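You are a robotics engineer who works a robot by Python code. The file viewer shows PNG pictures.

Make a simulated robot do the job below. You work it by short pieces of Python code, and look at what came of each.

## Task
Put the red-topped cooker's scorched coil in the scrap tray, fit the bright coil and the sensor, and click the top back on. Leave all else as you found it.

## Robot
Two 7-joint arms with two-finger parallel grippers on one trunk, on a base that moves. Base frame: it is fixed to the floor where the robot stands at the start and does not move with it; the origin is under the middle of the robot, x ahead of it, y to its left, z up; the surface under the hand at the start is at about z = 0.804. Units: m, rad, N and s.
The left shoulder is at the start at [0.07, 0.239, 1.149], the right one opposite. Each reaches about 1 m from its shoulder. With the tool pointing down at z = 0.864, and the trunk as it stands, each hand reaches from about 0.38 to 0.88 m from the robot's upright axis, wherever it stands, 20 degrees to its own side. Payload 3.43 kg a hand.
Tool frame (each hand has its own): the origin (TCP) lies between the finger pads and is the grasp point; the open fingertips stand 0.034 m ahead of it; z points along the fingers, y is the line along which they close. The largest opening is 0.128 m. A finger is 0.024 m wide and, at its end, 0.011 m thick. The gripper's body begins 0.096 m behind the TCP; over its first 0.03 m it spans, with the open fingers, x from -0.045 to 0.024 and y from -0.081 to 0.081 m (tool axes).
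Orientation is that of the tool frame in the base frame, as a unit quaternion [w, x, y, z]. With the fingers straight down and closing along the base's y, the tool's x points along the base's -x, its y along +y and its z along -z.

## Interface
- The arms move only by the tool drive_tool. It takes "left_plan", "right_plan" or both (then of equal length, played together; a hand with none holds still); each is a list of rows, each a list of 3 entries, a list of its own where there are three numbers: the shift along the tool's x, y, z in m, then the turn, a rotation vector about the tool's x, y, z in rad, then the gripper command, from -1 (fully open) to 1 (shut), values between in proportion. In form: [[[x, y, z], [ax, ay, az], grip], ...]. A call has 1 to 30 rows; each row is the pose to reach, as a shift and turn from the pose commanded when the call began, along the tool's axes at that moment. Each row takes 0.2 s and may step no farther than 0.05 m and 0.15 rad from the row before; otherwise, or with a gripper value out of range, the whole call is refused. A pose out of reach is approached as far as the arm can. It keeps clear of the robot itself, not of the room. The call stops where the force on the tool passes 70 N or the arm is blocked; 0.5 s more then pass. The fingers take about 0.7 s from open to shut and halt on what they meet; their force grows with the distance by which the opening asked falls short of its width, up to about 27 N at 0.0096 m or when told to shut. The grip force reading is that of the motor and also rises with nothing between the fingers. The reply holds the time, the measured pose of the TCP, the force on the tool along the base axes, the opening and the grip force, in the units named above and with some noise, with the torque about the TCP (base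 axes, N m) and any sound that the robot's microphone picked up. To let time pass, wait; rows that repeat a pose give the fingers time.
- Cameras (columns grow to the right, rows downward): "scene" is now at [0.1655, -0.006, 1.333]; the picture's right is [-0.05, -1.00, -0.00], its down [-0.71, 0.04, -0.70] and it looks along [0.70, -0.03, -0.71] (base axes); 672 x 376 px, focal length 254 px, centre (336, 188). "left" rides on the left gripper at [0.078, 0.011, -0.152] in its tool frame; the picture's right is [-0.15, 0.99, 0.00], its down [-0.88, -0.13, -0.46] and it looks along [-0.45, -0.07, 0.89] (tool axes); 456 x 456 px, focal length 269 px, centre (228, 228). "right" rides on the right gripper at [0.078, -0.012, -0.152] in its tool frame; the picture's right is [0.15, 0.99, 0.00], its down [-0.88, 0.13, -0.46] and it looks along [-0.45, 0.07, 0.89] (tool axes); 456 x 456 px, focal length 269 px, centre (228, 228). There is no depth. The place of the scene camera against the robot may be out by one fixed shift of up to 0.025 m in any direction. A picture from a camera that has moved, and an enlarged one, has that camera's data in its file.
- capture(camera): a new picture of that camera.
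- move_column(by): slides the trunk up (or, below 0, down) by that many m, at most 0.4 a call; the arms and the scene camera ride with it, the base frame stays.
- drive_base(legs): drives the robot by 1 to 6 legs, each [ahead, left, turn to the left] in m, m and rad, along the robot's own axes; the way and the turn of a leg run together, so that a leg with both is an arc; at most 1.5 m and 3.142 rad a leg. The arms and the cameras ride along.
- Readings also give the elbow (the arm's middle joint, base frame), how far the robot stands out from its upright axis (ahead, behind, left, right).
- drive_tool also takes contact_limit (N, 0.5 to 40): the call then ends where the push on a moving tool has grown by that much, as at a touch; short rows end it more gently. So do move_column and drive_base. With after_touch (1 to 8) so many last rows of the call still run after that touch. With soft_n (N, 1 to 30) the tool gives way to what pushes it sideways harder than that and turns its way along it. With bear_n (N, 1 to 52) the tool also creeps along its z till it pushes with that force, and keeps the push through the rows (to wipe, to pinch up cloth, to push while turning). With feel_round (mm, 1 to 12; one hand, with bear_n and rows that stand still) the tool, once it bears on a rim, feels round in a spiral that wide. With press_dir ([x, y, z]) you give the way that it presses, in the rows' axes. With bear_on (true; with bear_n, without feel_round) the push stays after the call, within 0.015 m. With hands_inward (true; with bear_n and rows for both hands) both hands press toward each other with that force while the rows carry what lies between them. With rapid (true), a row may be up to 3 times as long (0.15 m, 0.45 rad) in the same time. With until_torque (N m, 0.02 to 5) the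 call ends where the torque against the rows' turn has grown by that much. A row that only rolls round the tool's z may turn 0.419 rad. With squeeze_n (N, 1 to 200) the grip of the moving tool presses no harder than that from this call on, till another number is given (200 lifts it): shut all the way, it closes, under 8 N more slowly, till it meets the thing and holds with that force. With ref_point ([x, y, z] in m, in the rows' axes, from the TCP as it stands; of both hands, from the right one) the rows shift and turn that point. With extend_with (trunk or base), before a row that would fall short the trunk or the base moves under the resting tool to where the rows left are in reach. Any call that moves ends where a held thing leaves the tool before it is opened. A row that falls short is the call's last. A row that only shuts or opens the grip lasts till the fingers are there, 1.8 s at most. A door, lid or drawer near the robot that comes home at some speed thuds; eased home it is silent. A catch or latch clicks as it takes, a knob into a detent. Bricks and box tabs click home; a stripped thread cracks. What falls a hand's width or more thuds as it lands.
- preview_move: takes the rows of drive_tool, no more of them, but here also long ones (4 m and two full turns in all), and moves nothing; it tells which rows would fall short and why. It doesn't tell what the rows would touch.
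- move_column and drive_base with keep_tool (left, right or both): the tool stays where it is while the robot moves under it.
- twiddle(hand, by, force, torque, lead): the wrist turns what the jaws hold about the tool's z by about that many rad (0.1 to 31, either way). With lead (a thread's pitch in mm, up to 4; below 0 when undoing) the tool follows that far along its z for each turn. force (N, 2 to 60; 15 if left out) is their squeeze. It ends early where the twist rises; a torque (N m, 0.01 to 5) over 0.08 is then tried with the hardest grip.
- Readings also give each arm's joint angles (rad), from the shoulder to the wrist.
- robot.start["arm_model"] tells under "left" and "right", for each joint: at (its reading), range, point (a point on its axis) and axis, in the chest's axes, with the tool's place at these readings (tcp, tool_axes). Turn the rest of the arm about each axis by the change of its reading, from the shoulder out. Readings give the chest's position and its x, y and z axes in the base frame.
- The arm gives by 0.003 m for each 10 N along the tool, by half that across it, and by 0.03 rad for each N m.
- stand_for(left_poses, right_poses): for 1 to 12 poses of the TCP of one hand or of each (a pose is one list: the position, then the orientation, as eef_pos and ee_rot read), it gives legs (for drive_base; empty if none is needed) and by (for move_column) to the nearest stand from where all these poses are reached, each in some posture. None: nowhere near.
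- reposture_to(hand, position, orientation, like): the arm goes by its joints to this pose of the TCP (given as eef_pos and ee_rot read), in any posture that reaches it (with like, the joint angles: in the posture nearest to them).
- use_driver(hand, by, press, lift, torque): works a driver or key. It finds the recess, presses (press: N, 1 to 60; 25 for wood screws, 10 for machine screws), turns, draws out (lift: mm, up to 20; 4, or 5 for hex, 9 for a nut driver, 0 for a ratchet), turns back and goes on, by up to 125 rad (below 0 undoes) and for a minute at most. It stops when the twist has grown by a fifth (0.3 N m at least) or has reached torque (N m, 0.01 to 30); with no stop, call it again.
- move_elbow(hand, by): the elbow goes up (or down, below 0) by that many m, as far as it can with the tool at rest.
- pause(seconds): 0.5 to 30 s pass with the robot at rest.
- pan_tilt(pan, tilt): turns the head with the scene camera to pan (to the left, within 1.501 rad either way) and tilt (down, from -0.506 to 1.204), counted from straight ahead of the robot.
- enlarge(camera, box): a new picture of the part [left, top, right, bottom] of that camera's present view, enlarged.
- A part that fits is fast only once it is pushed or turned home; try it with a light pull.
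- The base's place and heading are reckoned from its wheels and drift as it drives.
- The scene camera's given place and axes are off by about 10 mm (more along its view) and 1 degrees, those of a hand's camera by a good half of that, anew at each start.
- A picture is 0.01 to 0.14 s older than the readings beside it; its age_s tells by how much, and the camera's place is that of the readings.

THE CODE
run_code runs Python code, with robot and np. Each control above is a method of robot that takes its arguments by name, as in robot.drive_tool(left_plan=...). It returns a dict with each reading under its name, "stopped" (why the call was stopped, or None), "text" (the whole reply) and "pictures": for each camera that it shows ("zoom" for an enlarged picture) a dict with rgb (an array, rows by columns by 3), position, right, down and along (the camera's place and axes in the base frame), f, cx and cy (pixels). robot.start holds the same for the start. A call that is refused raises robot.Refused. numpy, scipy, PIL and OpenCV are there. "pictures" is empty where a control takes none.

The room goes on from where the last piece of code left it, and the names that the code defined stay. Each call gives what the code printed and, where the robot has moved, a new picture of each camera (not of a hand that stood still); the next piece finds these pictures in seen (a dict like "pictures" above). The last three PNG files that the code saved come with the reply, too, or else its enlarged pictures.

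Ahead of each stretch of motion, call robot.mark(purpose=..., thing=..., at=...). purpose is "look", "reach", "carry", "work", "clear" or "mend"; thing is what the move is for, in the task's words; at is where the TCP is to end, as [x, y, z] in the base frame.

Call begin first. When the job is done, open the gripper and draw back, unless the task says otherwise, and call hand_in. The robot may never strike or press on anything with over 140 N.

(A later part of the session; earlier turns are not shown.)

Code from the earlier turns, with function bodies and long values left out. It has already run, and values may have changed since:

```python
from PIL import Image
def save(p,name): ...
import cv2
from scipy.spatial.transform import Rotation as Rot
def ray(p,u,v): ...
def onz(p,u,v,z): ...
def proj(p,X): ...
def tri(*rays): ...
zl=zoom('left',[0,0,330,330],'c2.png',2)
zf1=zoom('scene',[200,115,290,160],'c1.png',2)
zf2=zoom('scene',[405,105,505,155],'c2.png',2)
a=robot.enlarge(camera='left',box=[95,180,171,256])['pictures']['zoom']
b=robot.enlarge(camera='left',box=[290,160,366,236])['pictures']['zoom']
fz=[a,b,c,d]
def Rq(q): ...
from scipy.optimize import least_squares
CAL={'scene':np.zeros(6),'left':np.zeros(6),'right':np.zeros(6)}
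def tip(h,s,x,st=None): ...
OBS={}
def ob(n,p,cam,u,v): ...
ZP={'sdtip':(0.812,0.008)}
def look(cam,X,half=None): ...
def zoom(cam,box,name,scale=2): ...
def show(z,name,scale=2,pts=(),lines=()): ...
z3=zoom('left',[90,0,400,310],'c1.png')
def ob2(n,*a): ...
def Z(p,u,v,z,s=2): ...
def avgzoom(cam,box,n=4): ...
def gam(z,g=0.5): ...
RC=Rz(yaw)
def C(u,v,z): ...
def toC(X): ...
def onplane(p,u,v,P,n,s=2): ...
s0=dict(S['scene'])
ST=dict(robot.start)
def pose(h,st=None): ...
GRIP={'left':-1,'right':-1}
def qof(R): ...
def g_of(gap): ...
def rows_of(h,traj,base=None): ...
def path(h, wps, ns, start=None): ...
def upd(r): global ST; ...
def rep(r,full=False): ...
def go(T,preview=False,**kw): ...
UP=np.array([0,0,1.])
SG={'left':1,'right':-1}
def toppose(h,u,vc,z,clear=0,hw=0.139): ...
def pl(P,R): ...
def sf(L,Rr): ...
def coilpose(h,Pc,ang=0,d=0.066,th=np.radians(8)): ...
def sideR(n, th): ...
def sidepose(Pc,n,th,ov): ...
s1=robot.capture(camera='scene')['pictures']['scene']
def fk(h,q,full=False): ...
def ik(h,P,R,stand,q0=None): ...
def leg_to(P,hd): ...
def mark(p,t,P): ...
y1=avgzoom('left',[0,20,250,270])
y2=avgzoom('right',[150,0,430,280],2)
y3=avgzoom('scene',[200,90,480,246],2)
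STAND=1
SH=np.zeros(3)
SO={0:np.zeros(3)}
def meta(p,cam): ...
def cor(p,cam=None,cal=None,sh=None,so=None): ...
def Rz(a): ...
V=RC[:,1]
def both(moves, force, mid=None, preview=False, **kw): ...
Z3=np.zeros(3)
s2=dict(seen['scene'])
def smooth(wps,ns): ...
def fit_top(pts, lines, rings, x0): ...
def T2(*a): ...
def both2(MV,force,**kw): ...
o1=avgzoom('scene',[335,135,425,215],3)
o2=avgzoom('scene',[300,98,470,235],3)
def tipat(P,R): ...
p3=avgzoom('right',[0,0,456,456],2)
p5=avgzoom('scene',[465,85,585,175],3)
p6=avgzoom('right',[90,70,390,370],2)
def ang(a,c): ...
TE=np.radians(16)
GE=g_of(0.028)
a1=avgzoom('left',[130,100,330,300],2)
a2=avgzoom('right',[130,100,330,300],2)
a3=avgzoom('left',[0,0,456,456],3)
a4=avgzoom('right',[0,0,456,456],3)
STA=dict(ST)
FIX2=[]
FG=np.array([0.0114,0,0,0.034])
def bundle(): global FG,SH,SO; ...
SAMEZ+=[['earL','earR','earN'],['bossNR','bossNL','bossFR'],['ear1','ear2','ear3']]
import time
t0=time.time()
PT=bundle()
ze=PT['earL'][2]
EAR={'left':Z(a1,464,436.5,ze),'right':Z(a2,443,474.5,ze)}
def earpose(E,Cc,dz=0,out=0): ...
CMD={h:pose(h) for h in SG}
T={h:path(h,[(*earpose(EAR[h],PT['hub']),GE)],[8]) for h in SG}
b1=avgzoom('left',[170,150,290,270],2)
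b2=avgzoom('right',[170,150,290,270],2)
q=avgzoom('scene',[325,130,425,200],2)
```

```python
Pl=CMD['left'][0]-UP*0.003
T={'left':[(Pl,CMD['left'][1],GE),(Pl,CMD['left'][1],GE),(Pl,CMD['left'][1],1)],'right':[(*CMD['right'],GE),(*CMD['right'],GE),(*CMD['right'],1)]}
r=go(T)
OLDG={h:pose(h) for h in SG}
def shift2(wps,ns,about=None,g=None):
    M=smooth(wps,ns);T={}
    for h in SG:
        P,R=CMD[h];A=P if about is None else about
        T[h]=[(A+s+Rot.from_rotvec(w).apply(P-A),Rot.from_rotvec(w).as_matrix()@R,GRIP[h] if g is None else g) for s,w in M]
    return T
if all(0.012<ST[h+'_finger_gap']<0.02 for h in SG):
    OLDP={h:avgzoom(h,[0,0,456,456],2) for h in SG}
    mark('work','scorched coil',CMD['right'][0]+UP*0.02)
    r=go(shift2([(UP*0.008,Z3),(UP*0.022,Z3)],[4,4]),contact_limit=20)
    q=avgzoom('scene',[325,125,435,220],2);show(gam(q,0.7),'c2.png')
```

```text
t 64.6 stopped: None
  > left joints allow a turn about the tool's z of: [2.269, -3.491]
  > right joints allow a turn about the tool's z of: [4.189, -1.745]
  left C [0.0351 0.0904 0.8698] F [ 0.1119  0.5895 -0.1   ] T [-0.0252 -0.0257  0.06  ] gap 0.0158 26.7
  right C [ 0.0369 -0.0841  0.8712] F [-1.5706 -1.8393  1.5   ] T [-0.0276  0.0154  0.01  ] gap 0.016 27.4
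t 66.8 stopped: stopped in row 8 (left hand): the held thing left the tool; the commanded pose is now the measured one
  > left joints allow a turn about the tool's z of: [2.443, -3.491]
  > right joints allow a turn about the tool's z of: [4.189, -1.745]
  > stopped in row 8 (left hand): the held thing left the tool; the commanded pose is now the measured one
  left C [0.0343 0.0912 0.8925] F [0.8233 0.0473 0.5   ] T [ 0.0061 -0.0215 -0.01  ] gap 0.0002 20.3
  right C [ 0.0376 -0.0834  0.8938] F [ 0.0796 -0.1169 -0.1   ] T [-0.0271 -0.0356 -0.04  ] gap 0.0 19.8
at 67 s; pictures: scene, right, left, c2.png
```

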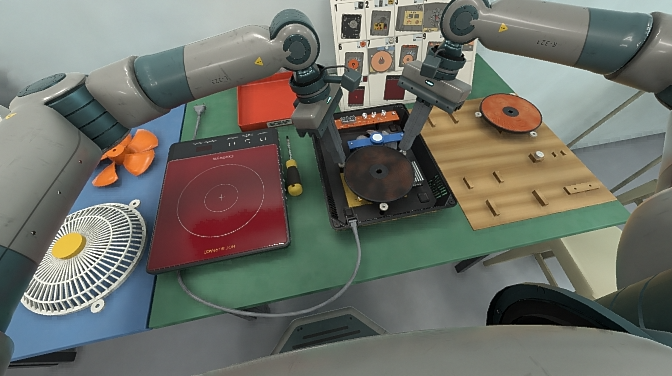

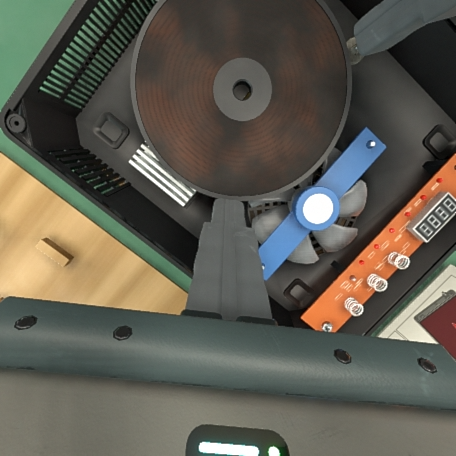

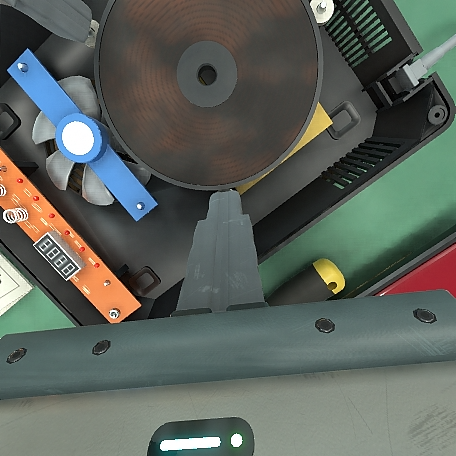

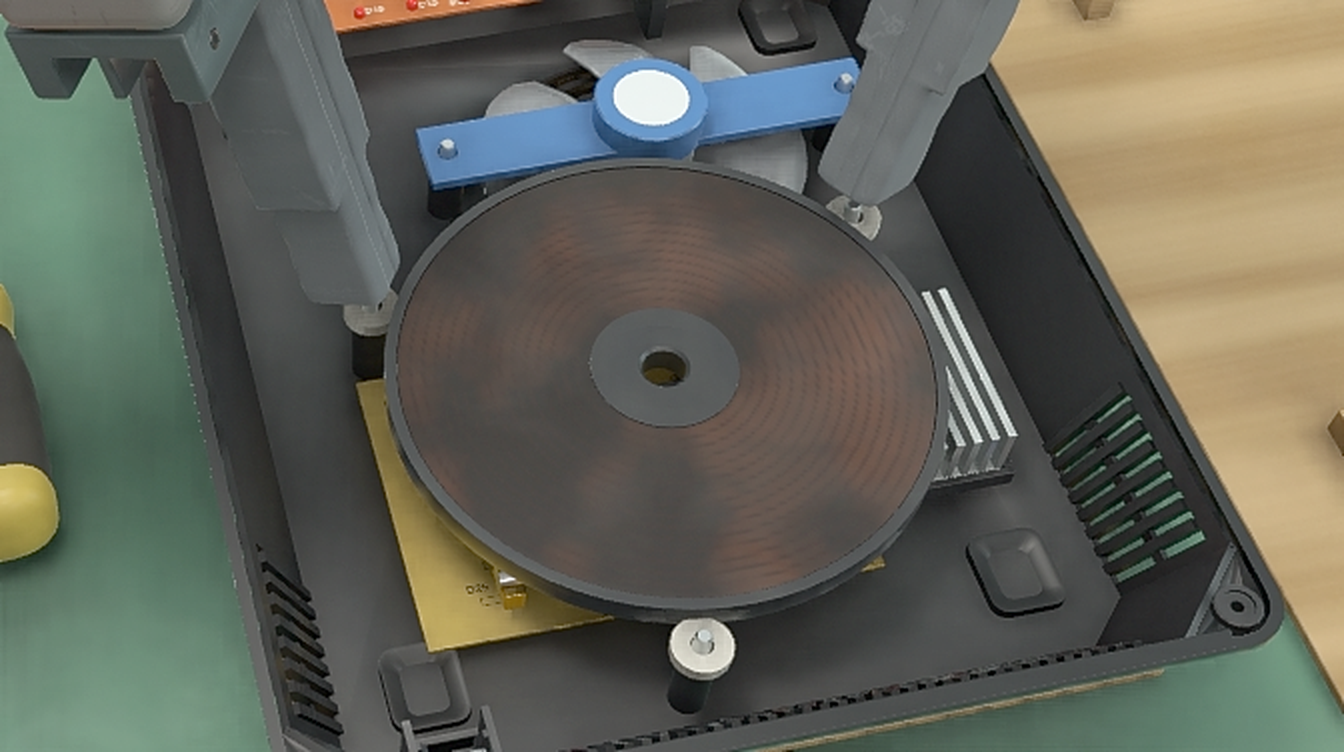

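```python
o3=avgzoom('scene',[335,135,425,215],3)
def crop(z,u,v,w=35): return cv2.resize(z['rgb'][int(v/2)-w:int(v/2)+w,int(u/2)-w:int(u/2)+w],(350,350),interpolation=cv2.INTER_CUBIC)
Image.fromarray(np.vstack([np.hstack([crop(gam(z,0.7),u,v) for u,v in [(715,660),(670,344),(893,170)]]) for z in (o1,o3)])).save('c1.png')
o4=avgzoom('scene',[345,180,415,215],3);show(gam(o4,0.45),'c2.png',lines=[[PT['hub']+RC@[0.08*np.cos(t),0.08*np.sin(t),dz] for t in np.linspace(2,4.3,40)] for dz in (0,-0.01)])
o5=avgzoom('scene',[470,90,550,145],3);show(gam(o5,0.6),'c3.png',lines=[[PT['coilc']+RC@[0.08*np.cos(t),0.08*np.sin(t),dz] for t in np.linspace(1,4,40)] for dz in (0,-0.01)])
print('heat sink',[toC(Z(a2,u,v,0.8423)) for u,v in [(8,268),(251,466)]])
```

```text
heat sink [array([-0.0531, -0.0952,  0.8423]), array([ 0.0024, -0.0956,  0.8423])]
at 67 s; pictures: c1.png, c2.png, c3.png
```

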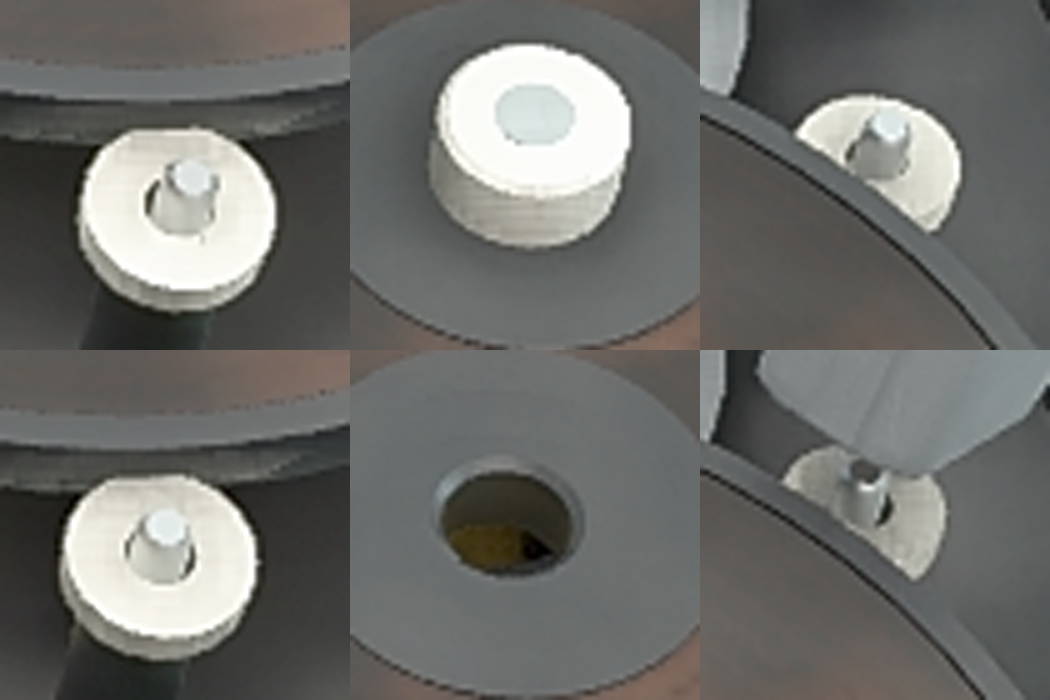

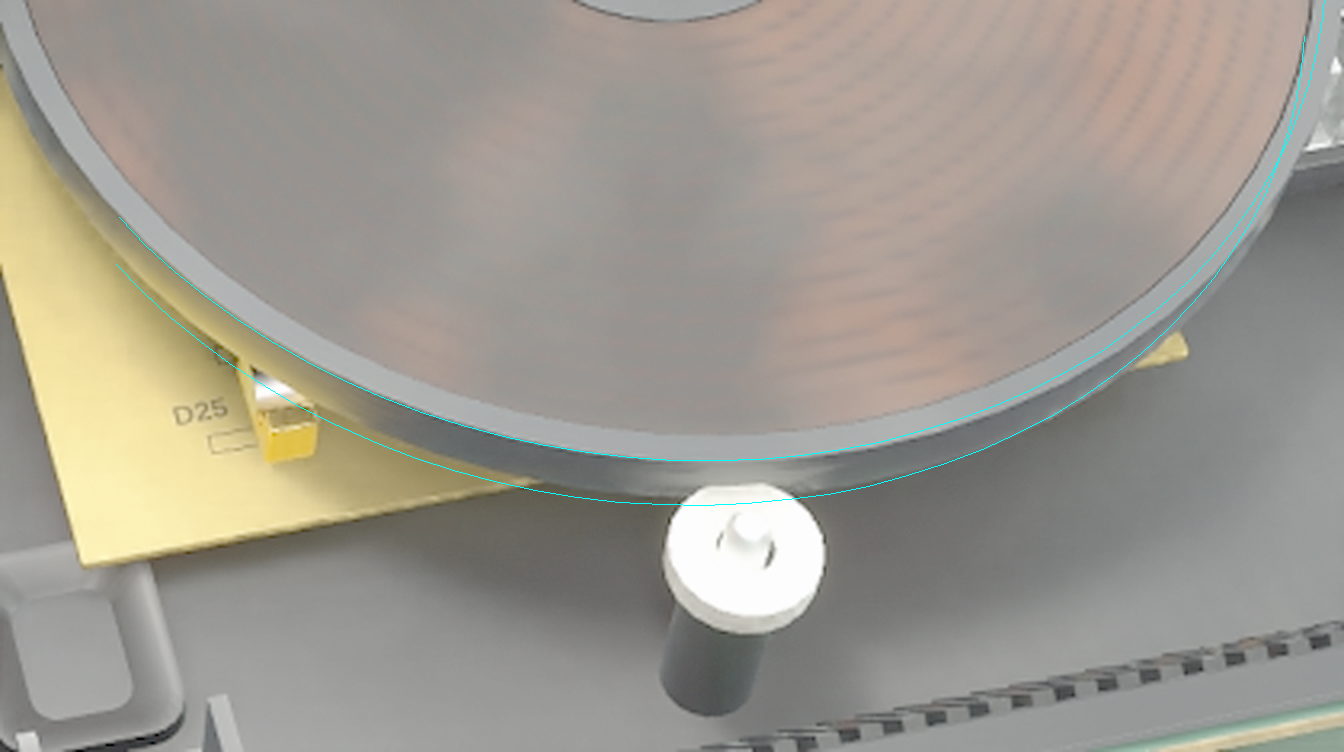

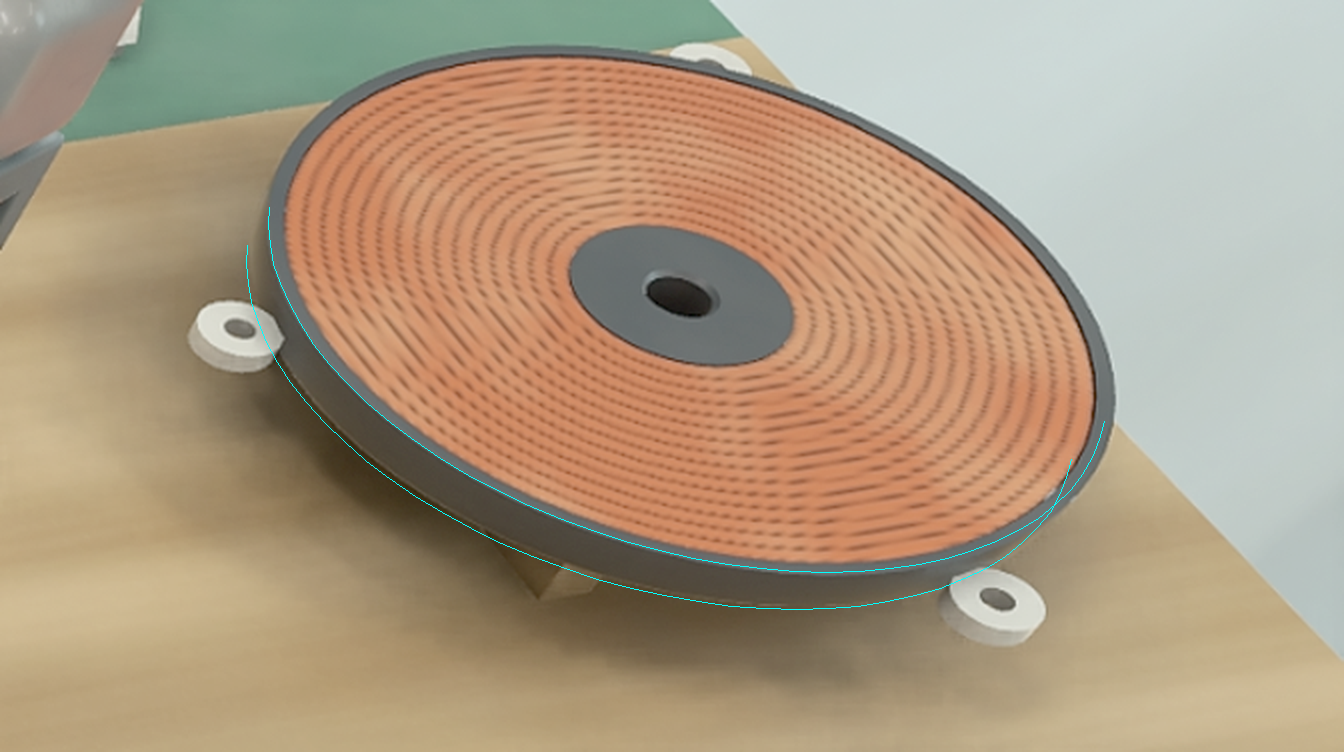

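```python
print('clamp',T2(p3,255,160,o2,523,640),T2(p3,215,160,o2,527,668),'fuse',toC(Z(o1,492,600,0.832)),'fan r',np.linalg.norm((Z(a3,90,262,0.835)-PT['motor'])[:2]))
HUB=PT['hub'].copy();HUB[2]=0.8538
nR=EAR['right']-HUB;nR[2]=0;nR/=np.linalg.norm(nR)
GAPV={'left':0.06,'right':0.023}
def vpose(h,hub,nR,out=0,dz=0):
    n=nR*(1 if h=='right' else -1);d=np.sqrt(0.08**2-(GAPV[h]/2)**2)
    return sidepose(hub+n*(d+out)+UP*(dz-0.0095),n,TE,0.0065)
gL,gR=g_of(GAPV['left']),g_of(GAPV['right'])
GRIP={'left':1,'right':1}
T={'left':path('left',[(*vpose('left',HUB,Rz(-0.55)@nR,0.012,0.04),g_of(0.04)),(*vpose('left',HUB,nR,0.0055,0.028),gL)],[7,7]),
   'right':path('right',[(*vpose('right',HUB,nR,0.005,0.024),gR)],[14])}
go(T,preview=True)
mark('mend','scorched coil',T['left'][-1][0])
r=go(T)
a5=avgzoom('left',[0,0,456,456],2);a6=avgzoom('right',[0,0,456,456],2)
def fingers(h,P,R,gap): return [[P+R@[x,s*(gap/2+y),0.0335] for x,y in [(-0.012,0),(0.012,0),(0.012,0.012),(-0.012,0.012),(-0.012,0)]] for s in (-1,1)]
def circ(Pc,rad): return [Pc+[rad*np.cos(t),rad*np.sin(t),0] for t in np.linspace(0,2*np.pi,90)]
show(gam(a5,0.7),'c1.png',lines=fingers('left',*vpose('left',HUB,nR,0.0048),0.06)+[circ(HUB,0.08)]);show(gam(a6,0.7),'c2.png',lines=fingers('right',*vpose('right',HUB,nR,0.0),0.023)+[circ(HUB,0.08)])
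```

```text
clamp (array([-0.1062,  0.0774,  0.8396]), [0.0021, 0.0021]) (array([-0.1197,  0.0772,  0.8423]), [0.0, 0.0]) fuse [-0.0658  0.0575  0.832 ] fan r 0.05111434842381669
every row is in reach
t 70.0 stopped: None
  > left joints allow a turn about the tool's z of: [4.189, -2.094]
  > right joints allow a turn about the tool's z of: [4.189, -1.745]
  left C [-0.0701  0.0845  0.8941] F [0.5285 0.1032 1.6   ] T [ 0.0024 -0.0412 -0.02  ] gap 0.0594 0.0
  right C [ 0.0372 -0.0855  0.8919] F [-0.337   0.3693  0.    ] T [ 0.0295 -0.0056  0.02  ] gap 0.0219 0.1
at 70 s; pictures: scene, right, left, c1.png, c2.png
```

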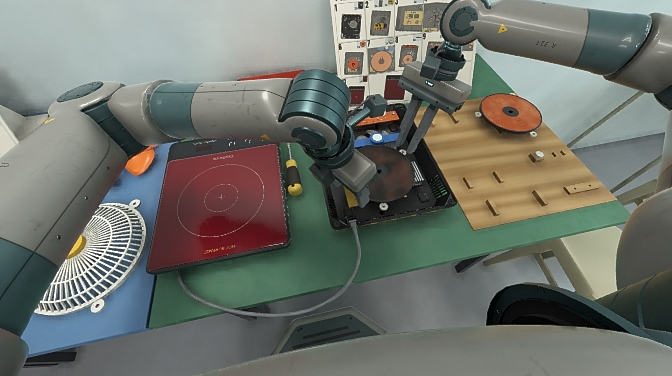

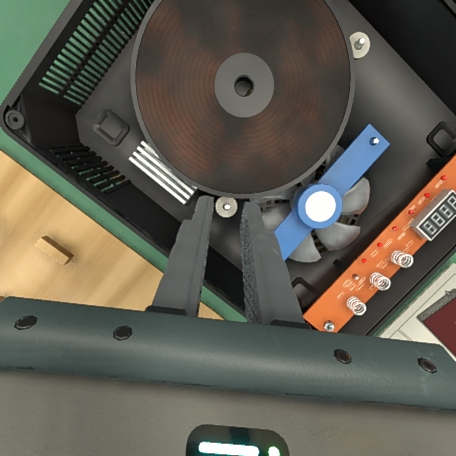

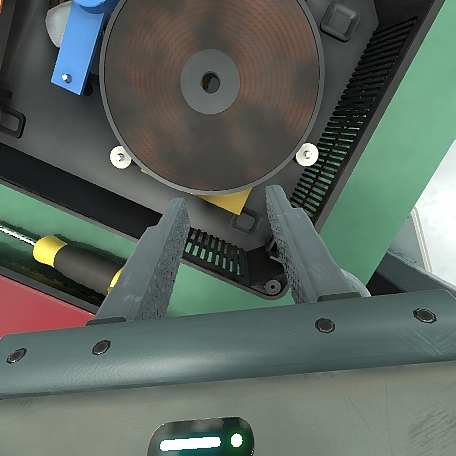

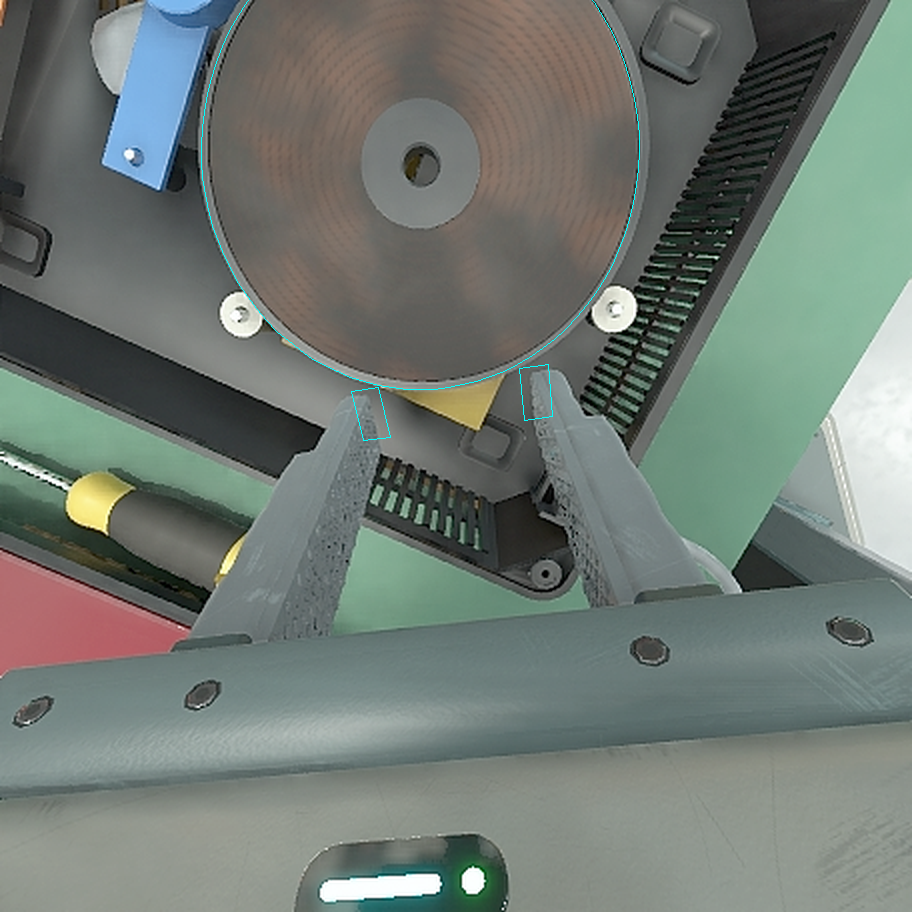

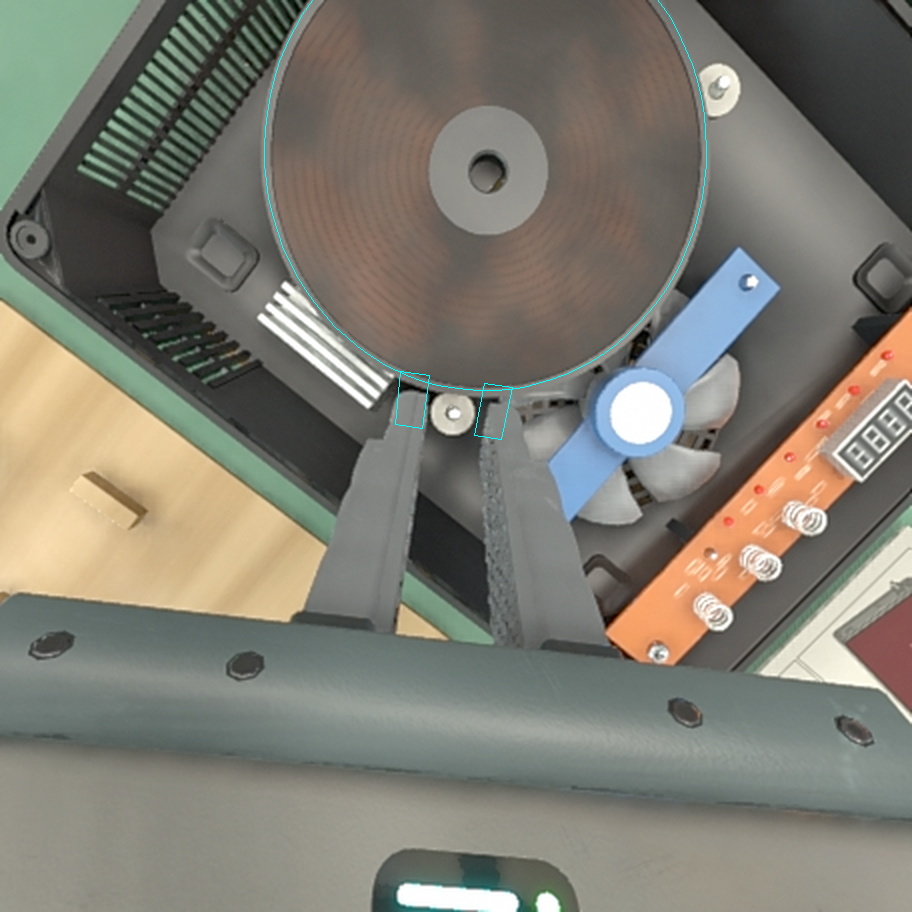

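```python
HB={'left':Z(a5,421,163.5,0.8538),'right':Z(a6,488.5,171,0.8538)};eR=Z(a6,452.5,414,0.8485)
print({h:toC(HB[h]) for h in SG},toC(eR))
nR=eR-HB['right'];nR[2]=0;nR/=np.linalg.norm(nR)
HB['left']=0.7*HB['left']+0.3*HUB
for h in SG: print(h,'err',RC.T@(pose(h)[0]-CMD[h][0]))
CMD={h:((pose(h)[0]+CMD[h][0])/2,CMD[h][1]) for h in SG}
T={'left':path('left',[(*vpose('left',HB['left'],nR,0.005,0.003),gL),(*vpose('left',HB['left'],nR,0.0005,0),gL)],[6,3]),
   'right':path('right',[(*vpose('right',HB['right'],nR,0.0045,0.004),gR),(*vpose('right',HB['right'],nR,0.0005,0.001),gR)],[6,3])}
mark('mend','scorched coil',T['left'][-1][0])
r=go(T,contact_limit=7)
for h in SG: print(h,'err',RC.T@(pose(h)[0]-T[h][-1][0]))
b1=avgzoom('left',[140,130,316,306],2);b2=avgzoom('right',[170,150,290,270],2)
Image.fromarray(np.hstack([b1['rgb'],b2['rgb']])).save('c1.png')
```

```text
{'left': array([-0.0179, -0.0008,  0.8538]), 'right': array([-0.0165,  0.0013,  0.8538])} [ 0.031  -0.075   0.8485]
left err [-0.0005 -0.0006 -0.0014]
right err [-0.0006 -0.0001  0.0004]
t 72.1 stopped: None
  > left joints allow a turn about the tool's z of: [4.538, -2.269]
  > right joints allow a turn about the tool's z of: [4.189, -1.745]
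  left C [-0.0674  0.0805  0.8686] F [-1.4463  1.496  -0.4   ] T [0.0701 0.0478 0.03  ] gap 0.0594 0.5
  right C [ 0.0372 -0.0833  0.8692] F [-0.1355 -0.1778  0.3   ] T [0.0136 0.0178 0.01  ] gap 0.0219 0.1
left err [-0.0003  0.0012  0.0011]
right err [ 0.0016 -0.001   0.0007]
at 72 s; pictures: scene, right, left, c1.png
```

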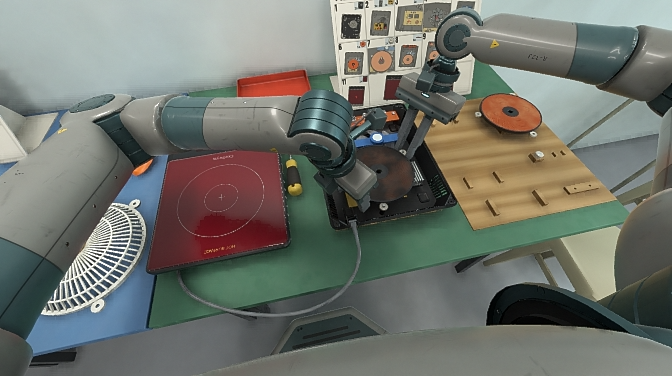

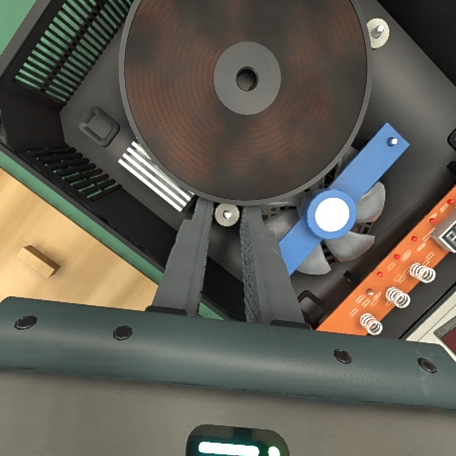

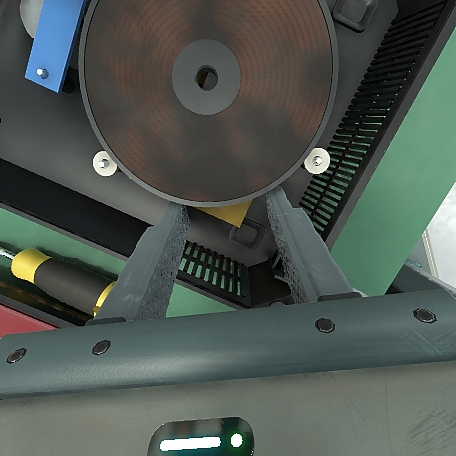

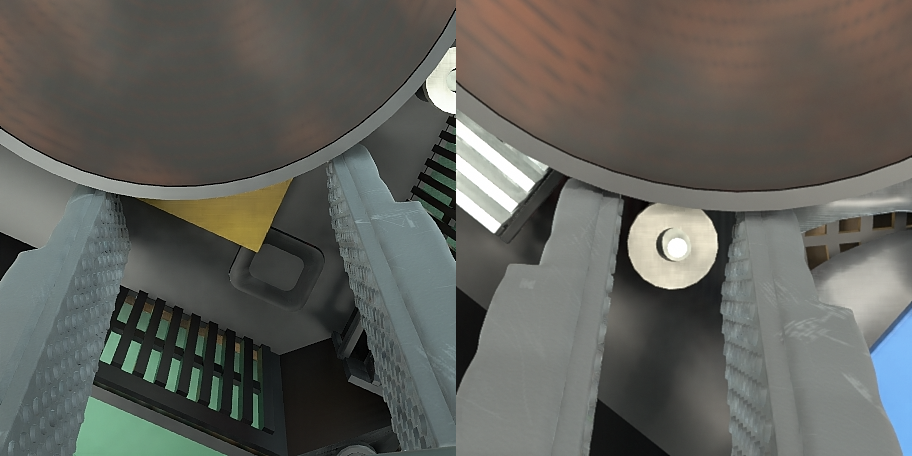

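```python
RH={h:CMD[h][1] for h in SG}
mark('work','scorched coil',pose('right')[0]+UP*0.02)
r=both2({h:[(-UP*0.001,Z3)]*3 for h in SG},20)
GRIP['right']=1
r=both2({h:[(Z3,Z3)]*2+smooth([(UP*0.008,Z3),(UP*0.022,Z3)],[5,5]) for h in SG},20)
```

```text
t 73.3 stopped: None
  > left joints allow a turn about the tool's z of: [4.189, -2.269]
  > right joints allow a turn about the tool's z of: [4.189, -1.745]
  left C [-0.0667  0.0784  0.8668] F [-8.7391 17.2325  1.8   ] T [0.3302 0.1307 0.22  ] gap 0.06 1.4
  right C [ 0.0368 -0.0827  0.8693] F [  9.1581 -13.9531   2.1   ] T [-0.3666 -0.2154  0.28  ] gap 0.0222 0.0
  left rot dev [0.0217 0.0089 0.0071] tips [array([-0.0308,  0.078 ,  0.8369]), array([-0.0815,  0.0458,  0.8367])]
  right rot dev [-0.0146 -0.0086  0.0039] tips [array([ 0.0169, -0.0719,  0.8394]), array([ 0.0356, -0.06  ,  0.8394])]
t 76.3 stopped: None
  > left joints allow a turn about the tool's z of: [4.189, -2.094]
  > right joints allow a turn about the tool's z of: [4.189, -1.745]
  left C [-0.067   0.0776  0.8864] F [-8.3797 18.5893 -1.2   ] T [0.4293 0.2239 0.29  ] gap 0.0606 3.2
  right C [ 0.0347 -0.0835  0.8892] F [ 10.0213 -17.9848  -0.8   ] T [-0.4054 -0.2589  0.06  ] gap 0.0162 27.7
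  left rot dev [0.024  0.0121 0.0069] tips [array([-0.0309,  0.0773,  0.8564]), array([-0.0821,  0.0449,  0.8563])]
  right rot dev [-0.0177 -0.0086 -0.0003] tips [array([ 0.0174, -0.0711,  0.8593]), array([ 0.0311, -0.0625,  0.8593])]
at 76 s; pictures: scene, right, left
```

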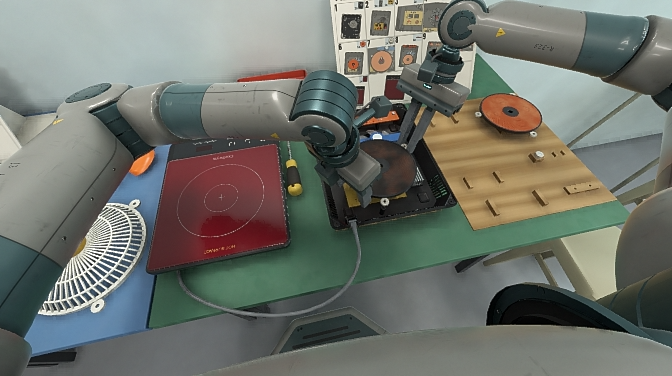

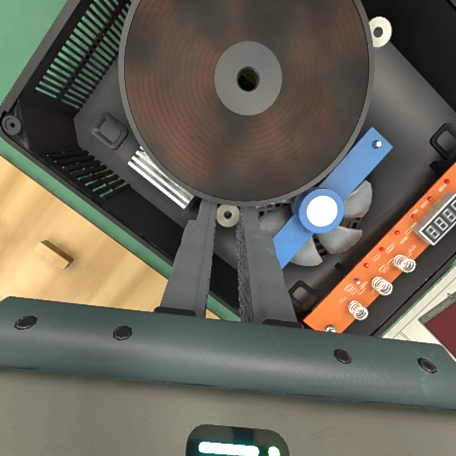

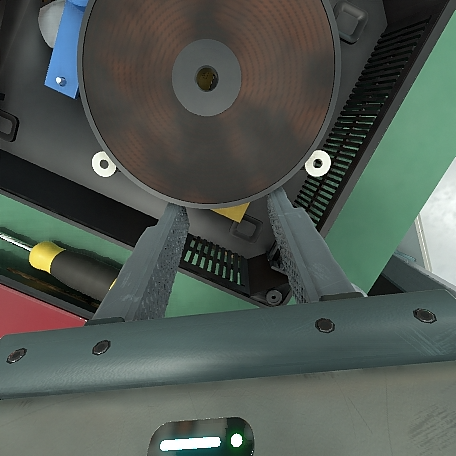

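```python
OLDP={h:avgzoom(h,[0,0,456,456],2) for h in SG};OLDG={h:pose(h) for h in SG}
show(s0,'c1.png');show(s2,'c2.png')
print('wall',toC(Z(s1,985,219,0)),toC(Z(s1,1210,150,0)))
print('card top-left ray at v',[toC(onplane(s0,298.5,56,C(0,v_,0),V,1)) for v_ in (0.03,0.04,0.05)])
print('card bottom-left',T2(y2,353,813,y1,72,735),T2(y2,353,813,y1,72,735,zl,470,820),T2(a3,85,564,y1,72,735))
print('card right edge',T2(s0,417.5*2,95*2,s2,476*2,48*2),'top right',[toC(onplane(s0,417,45,C(0,v_,0),V,1)) for v_ in (-0.34,-0.36,-0.38)],'bottom right',toC(Z(p5,222,70,0.806)))
print('tray',T2(zf1,372,672,y1,745,625,y3,192,172),T2(y1,200,715,y3,562,113,z3,347,858))
```

```text
wall [ 0.4823 -1.5899  0.    ] [ 0.4544 -2.7704  0.    ]
card top-left ray at v [array([0.4084, 0.03  , 1.0635]), array([0.3062, 0.04  , 1.0948]), array([0.2041, 0.05  , 1.1261])]
card bottom-left (array([0.2503, 0.0292, 0.8074]), [0.0, 0.0]) (array([0.2497, 0.0286, 0.8071]), [0.0009, 0.0008, 0.0016]) (array([0.2496, 0.0312, 0.8096]), [0.0002, 0.0002])
card right edge (array([ 0.2817, -0.3618,  0.9381]), [0.0002, 0.0002]) top right [array([ 0.312 , -0.34  ,  1.0922]), array([ 0.3473, -0.36  ,  1.0813]), array([ 0.3826, -0.38  ,  1.0705])] bottom right [ 0.2533 -0.3925  0.806 ]
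tray (array([0.2347, 0.3246, 0.8311]), [0.001, 0.0019, 0.0011]) (array([0.2411, 0.1054, 0.8292]), [0.0005, 0.0006, 0.0006])
at 76 s; pictures: c1.png, c2.png
```

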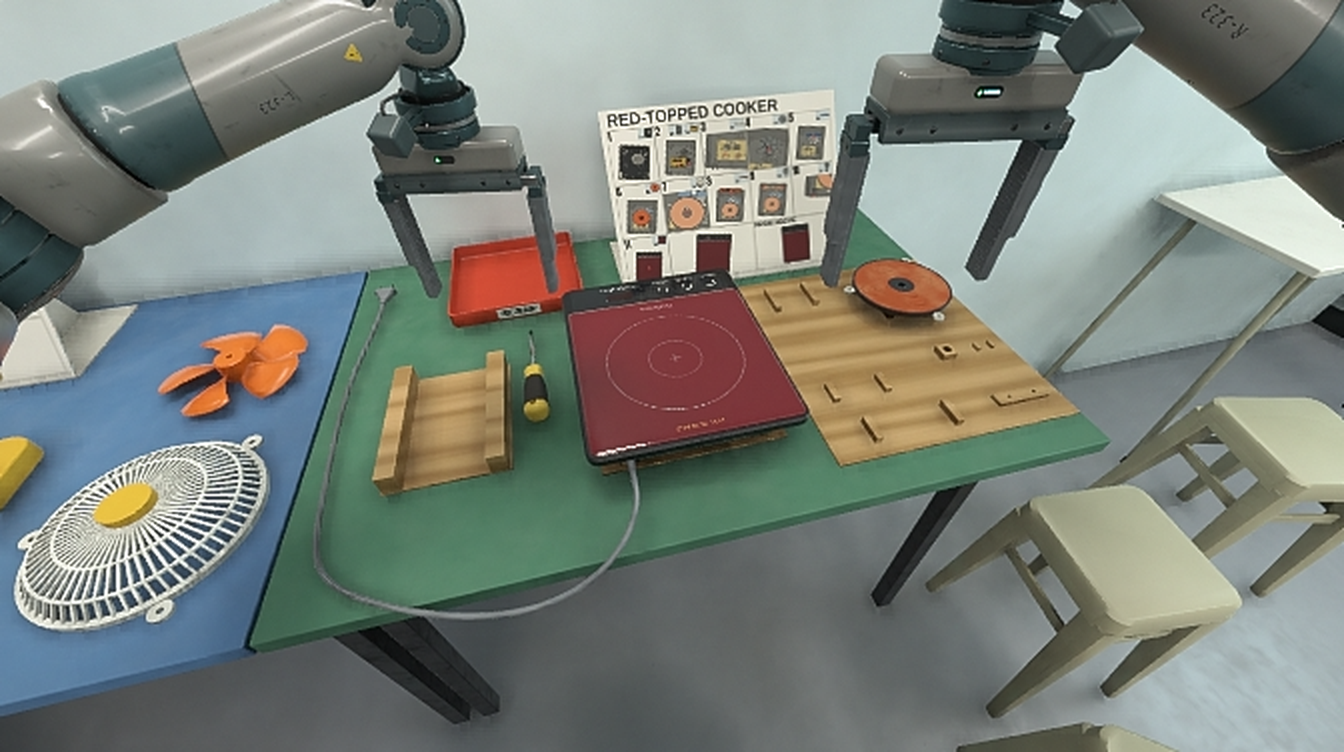

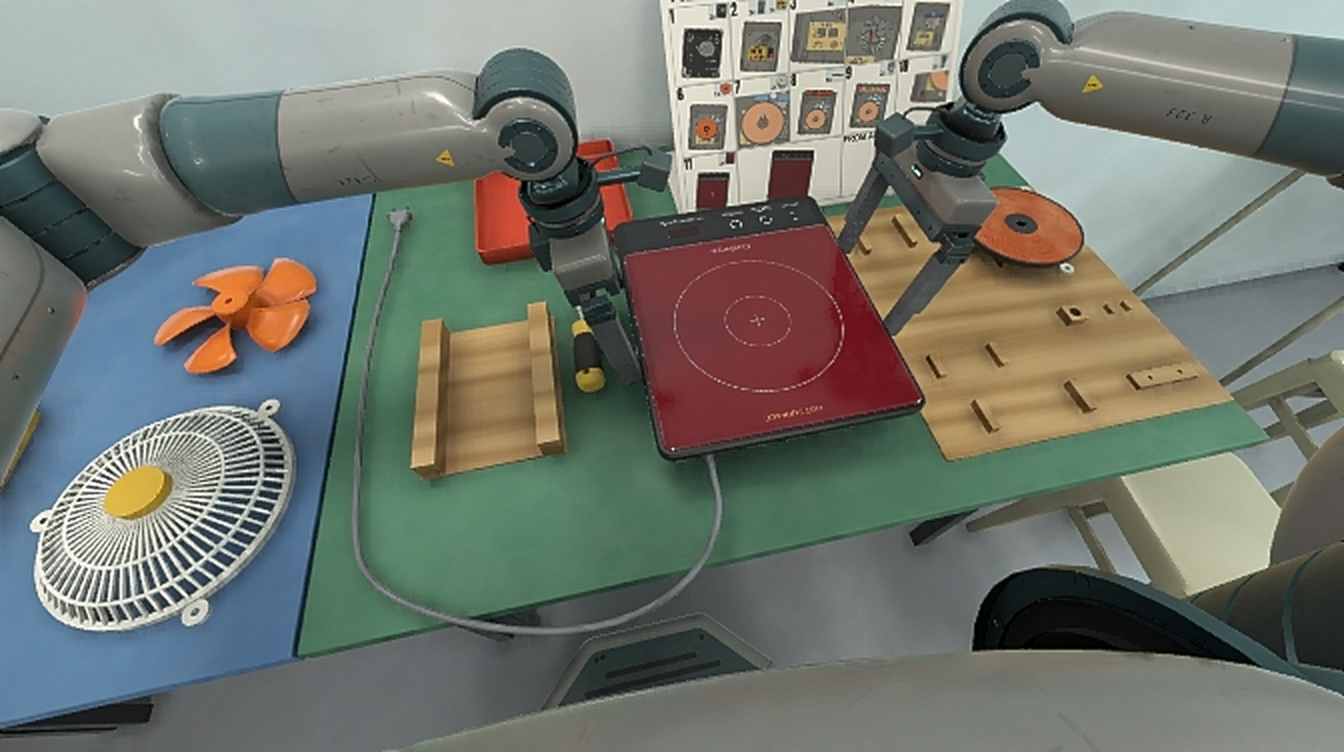

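```python
def mid(): return (pose('left')[0]+pose('right')[0])/2
def axis_ang(): d=RC.T@(pose('right')[0]-pose('left')[0]);return np.arctan2(d[1],d[0])
rot=-np.pi/2-axis_ang();m0=mid();print(np.degrees(rot),toC(m0))
def dd(u,v,dz): d=C(u,v,0)-m0;d[2]=dz;return d
M=smooth([(dd(-0.008,0.008,0.022),UP*rot*0.03),(dd(0.2,0.185,0.025),UP*rot*0.8),(dd(0.328,0.217,0.008),UP*rot)],[5,30,16])
M1=M[:26];s_,w_=M1[-1];M2=[(s-s_,w-w_) for s,w in M[26:]]
TT={h:[(m0+s+Rot.from_rotvec(w).apply(pose(h)[0]-m0),Rot.from_rotvec(w).as_matrix()@RH[h],GRIP[h]) for s,w in M[2::3]+[(M[-1][0]-UP*0.048,M[-1][1])]] for h in SG}
go(TT,preview=True)
mark('carry','scorched coil',TT['right'][-1][0])
r=both2({h:M1 for h in SG},25);print(toC(mid()),toC(m0+s_),np.degrees(axis_ang()))
ok=all(np.linalg.norm(ST[h+'_wrist_force'])>14 for h in SG) and ST['right_finger_gap']>0.012 and not r['stopped']
print(ok)
```

```text
-32.27213488388905 [-0.0161 -0.003   0.8878]
every row is in reach
t 82.3 stopped: None
  > left joints allow a turn about the tool's z of: [2.967, -2.967]
  > right joints allow a turn about the tool's z of: [3.84, -2.094]
  left C [0.1054 0.2313 0.9117] F [-5.1228 24.4852 -1.7   ] T [0.5992 0.1    0.01  ] gap 0.0605 3.1
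  right C [0.1468 0.0455 0.9139] F [  5.0246 -24.4666  -0.5   ] T [-0.4991 -0.1088  0.15  ] gap 0.0162 27.3
  left rot dev [0.026  0.0058 0.0071] tips [array([0.1394, 0.2195, 0.8816]), array([0.0806, 0.2052, 0.8816])]
  right rot dev [-0.0237 -0.0042 -0.0045] tips [array([0.1344, 0.0628, 0.8839]), array([0.1502, 0.0665, 0.8839])]
[0.1261 0.1384 0.9128] [0.1272 0.1382 0.9126] -77.44468411500527
True
at 82 s; pictures: scene, right, left
```

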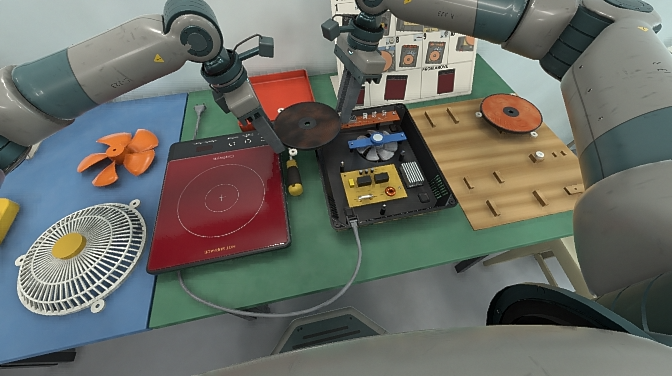

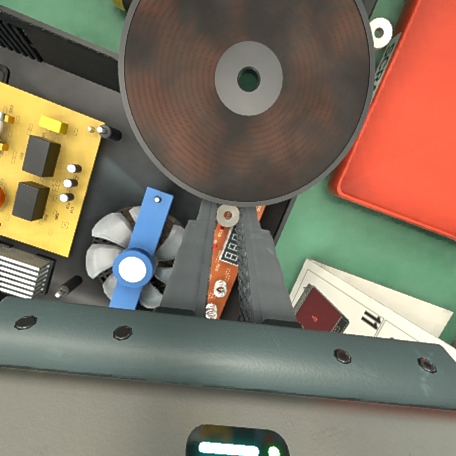

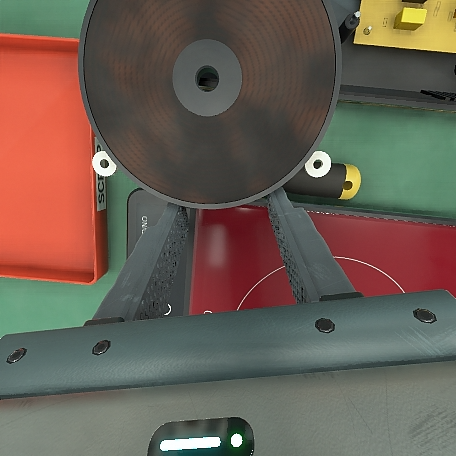

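```python
EMP=avgzoom('scene',[330,125,440,220],3);show(gam(EMP,0.7),'c3.png')
r=both2({h:M2 for h in SG},25);print(toC(mid()),np.degrees(axis_ang()))
t1=avgzoom('left',[0,0,456,456],2);t2=avgzoom('right',[0,0,456,456],2)
def down_fingers(h,zrim,dz):
    P,R=pose(h);P=P-UP*dz;gap=ST[h+'_finger_gap'];out=[]
    for s in (-1,1):
        L=[]
        for x,y in [(-0.012,0),(0.012,0),(0.012,0.013),(-0.012,0.013),(-0.012,0)]:
            X=P+R@[x,s*(gap/2+y),0];L.append(X+R[:,2]*(zrim-X[2])/R[2,2])
        out.append(L)
    return out
show(t1,'c1.png',lines=down_fingers('left',0.832,0.047));show(t2,'c2.png',lines=down_fingers('right',0.832,0.047))
```

```text
t 87.8 stopped: None
  > left joints allow a turn about the tool's z of: [1.92, -4.014]
  > right joints allow a turn about the tool's z of: [4.014, -1.92]
  left C [0.3254 0.3135 0.8937] F [ 1.0057 23.5253 -1.2   ] T [ 0.5538  0.129  -0.04  ] gap 0.0608 2.9
  right C [0.3261 0.1252 0.8962] F [ -1.1736 -24.4095  -1.7   ] T [-0.6071 -0.0883  0.26  ] gap 0.0162 27.8
  left rot dev [ 0.024  -0.0018  0.0153] tips [array([0.356 , 0.2942, 0.8637]), array([0.2952, 0.2936, 0.8636])]
  right rot dev [-0.0324  0.0044  0.0028] tips [array([0.3179, 0.1446, 0.8661]), array([0.3341, 0.1445, 0.866 ])]
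[0.3257 0.2193 0.895 ] -89.79208340200995
at 88 s; pictures: scene, right, left, c3.png, c1.png, c2.png
```

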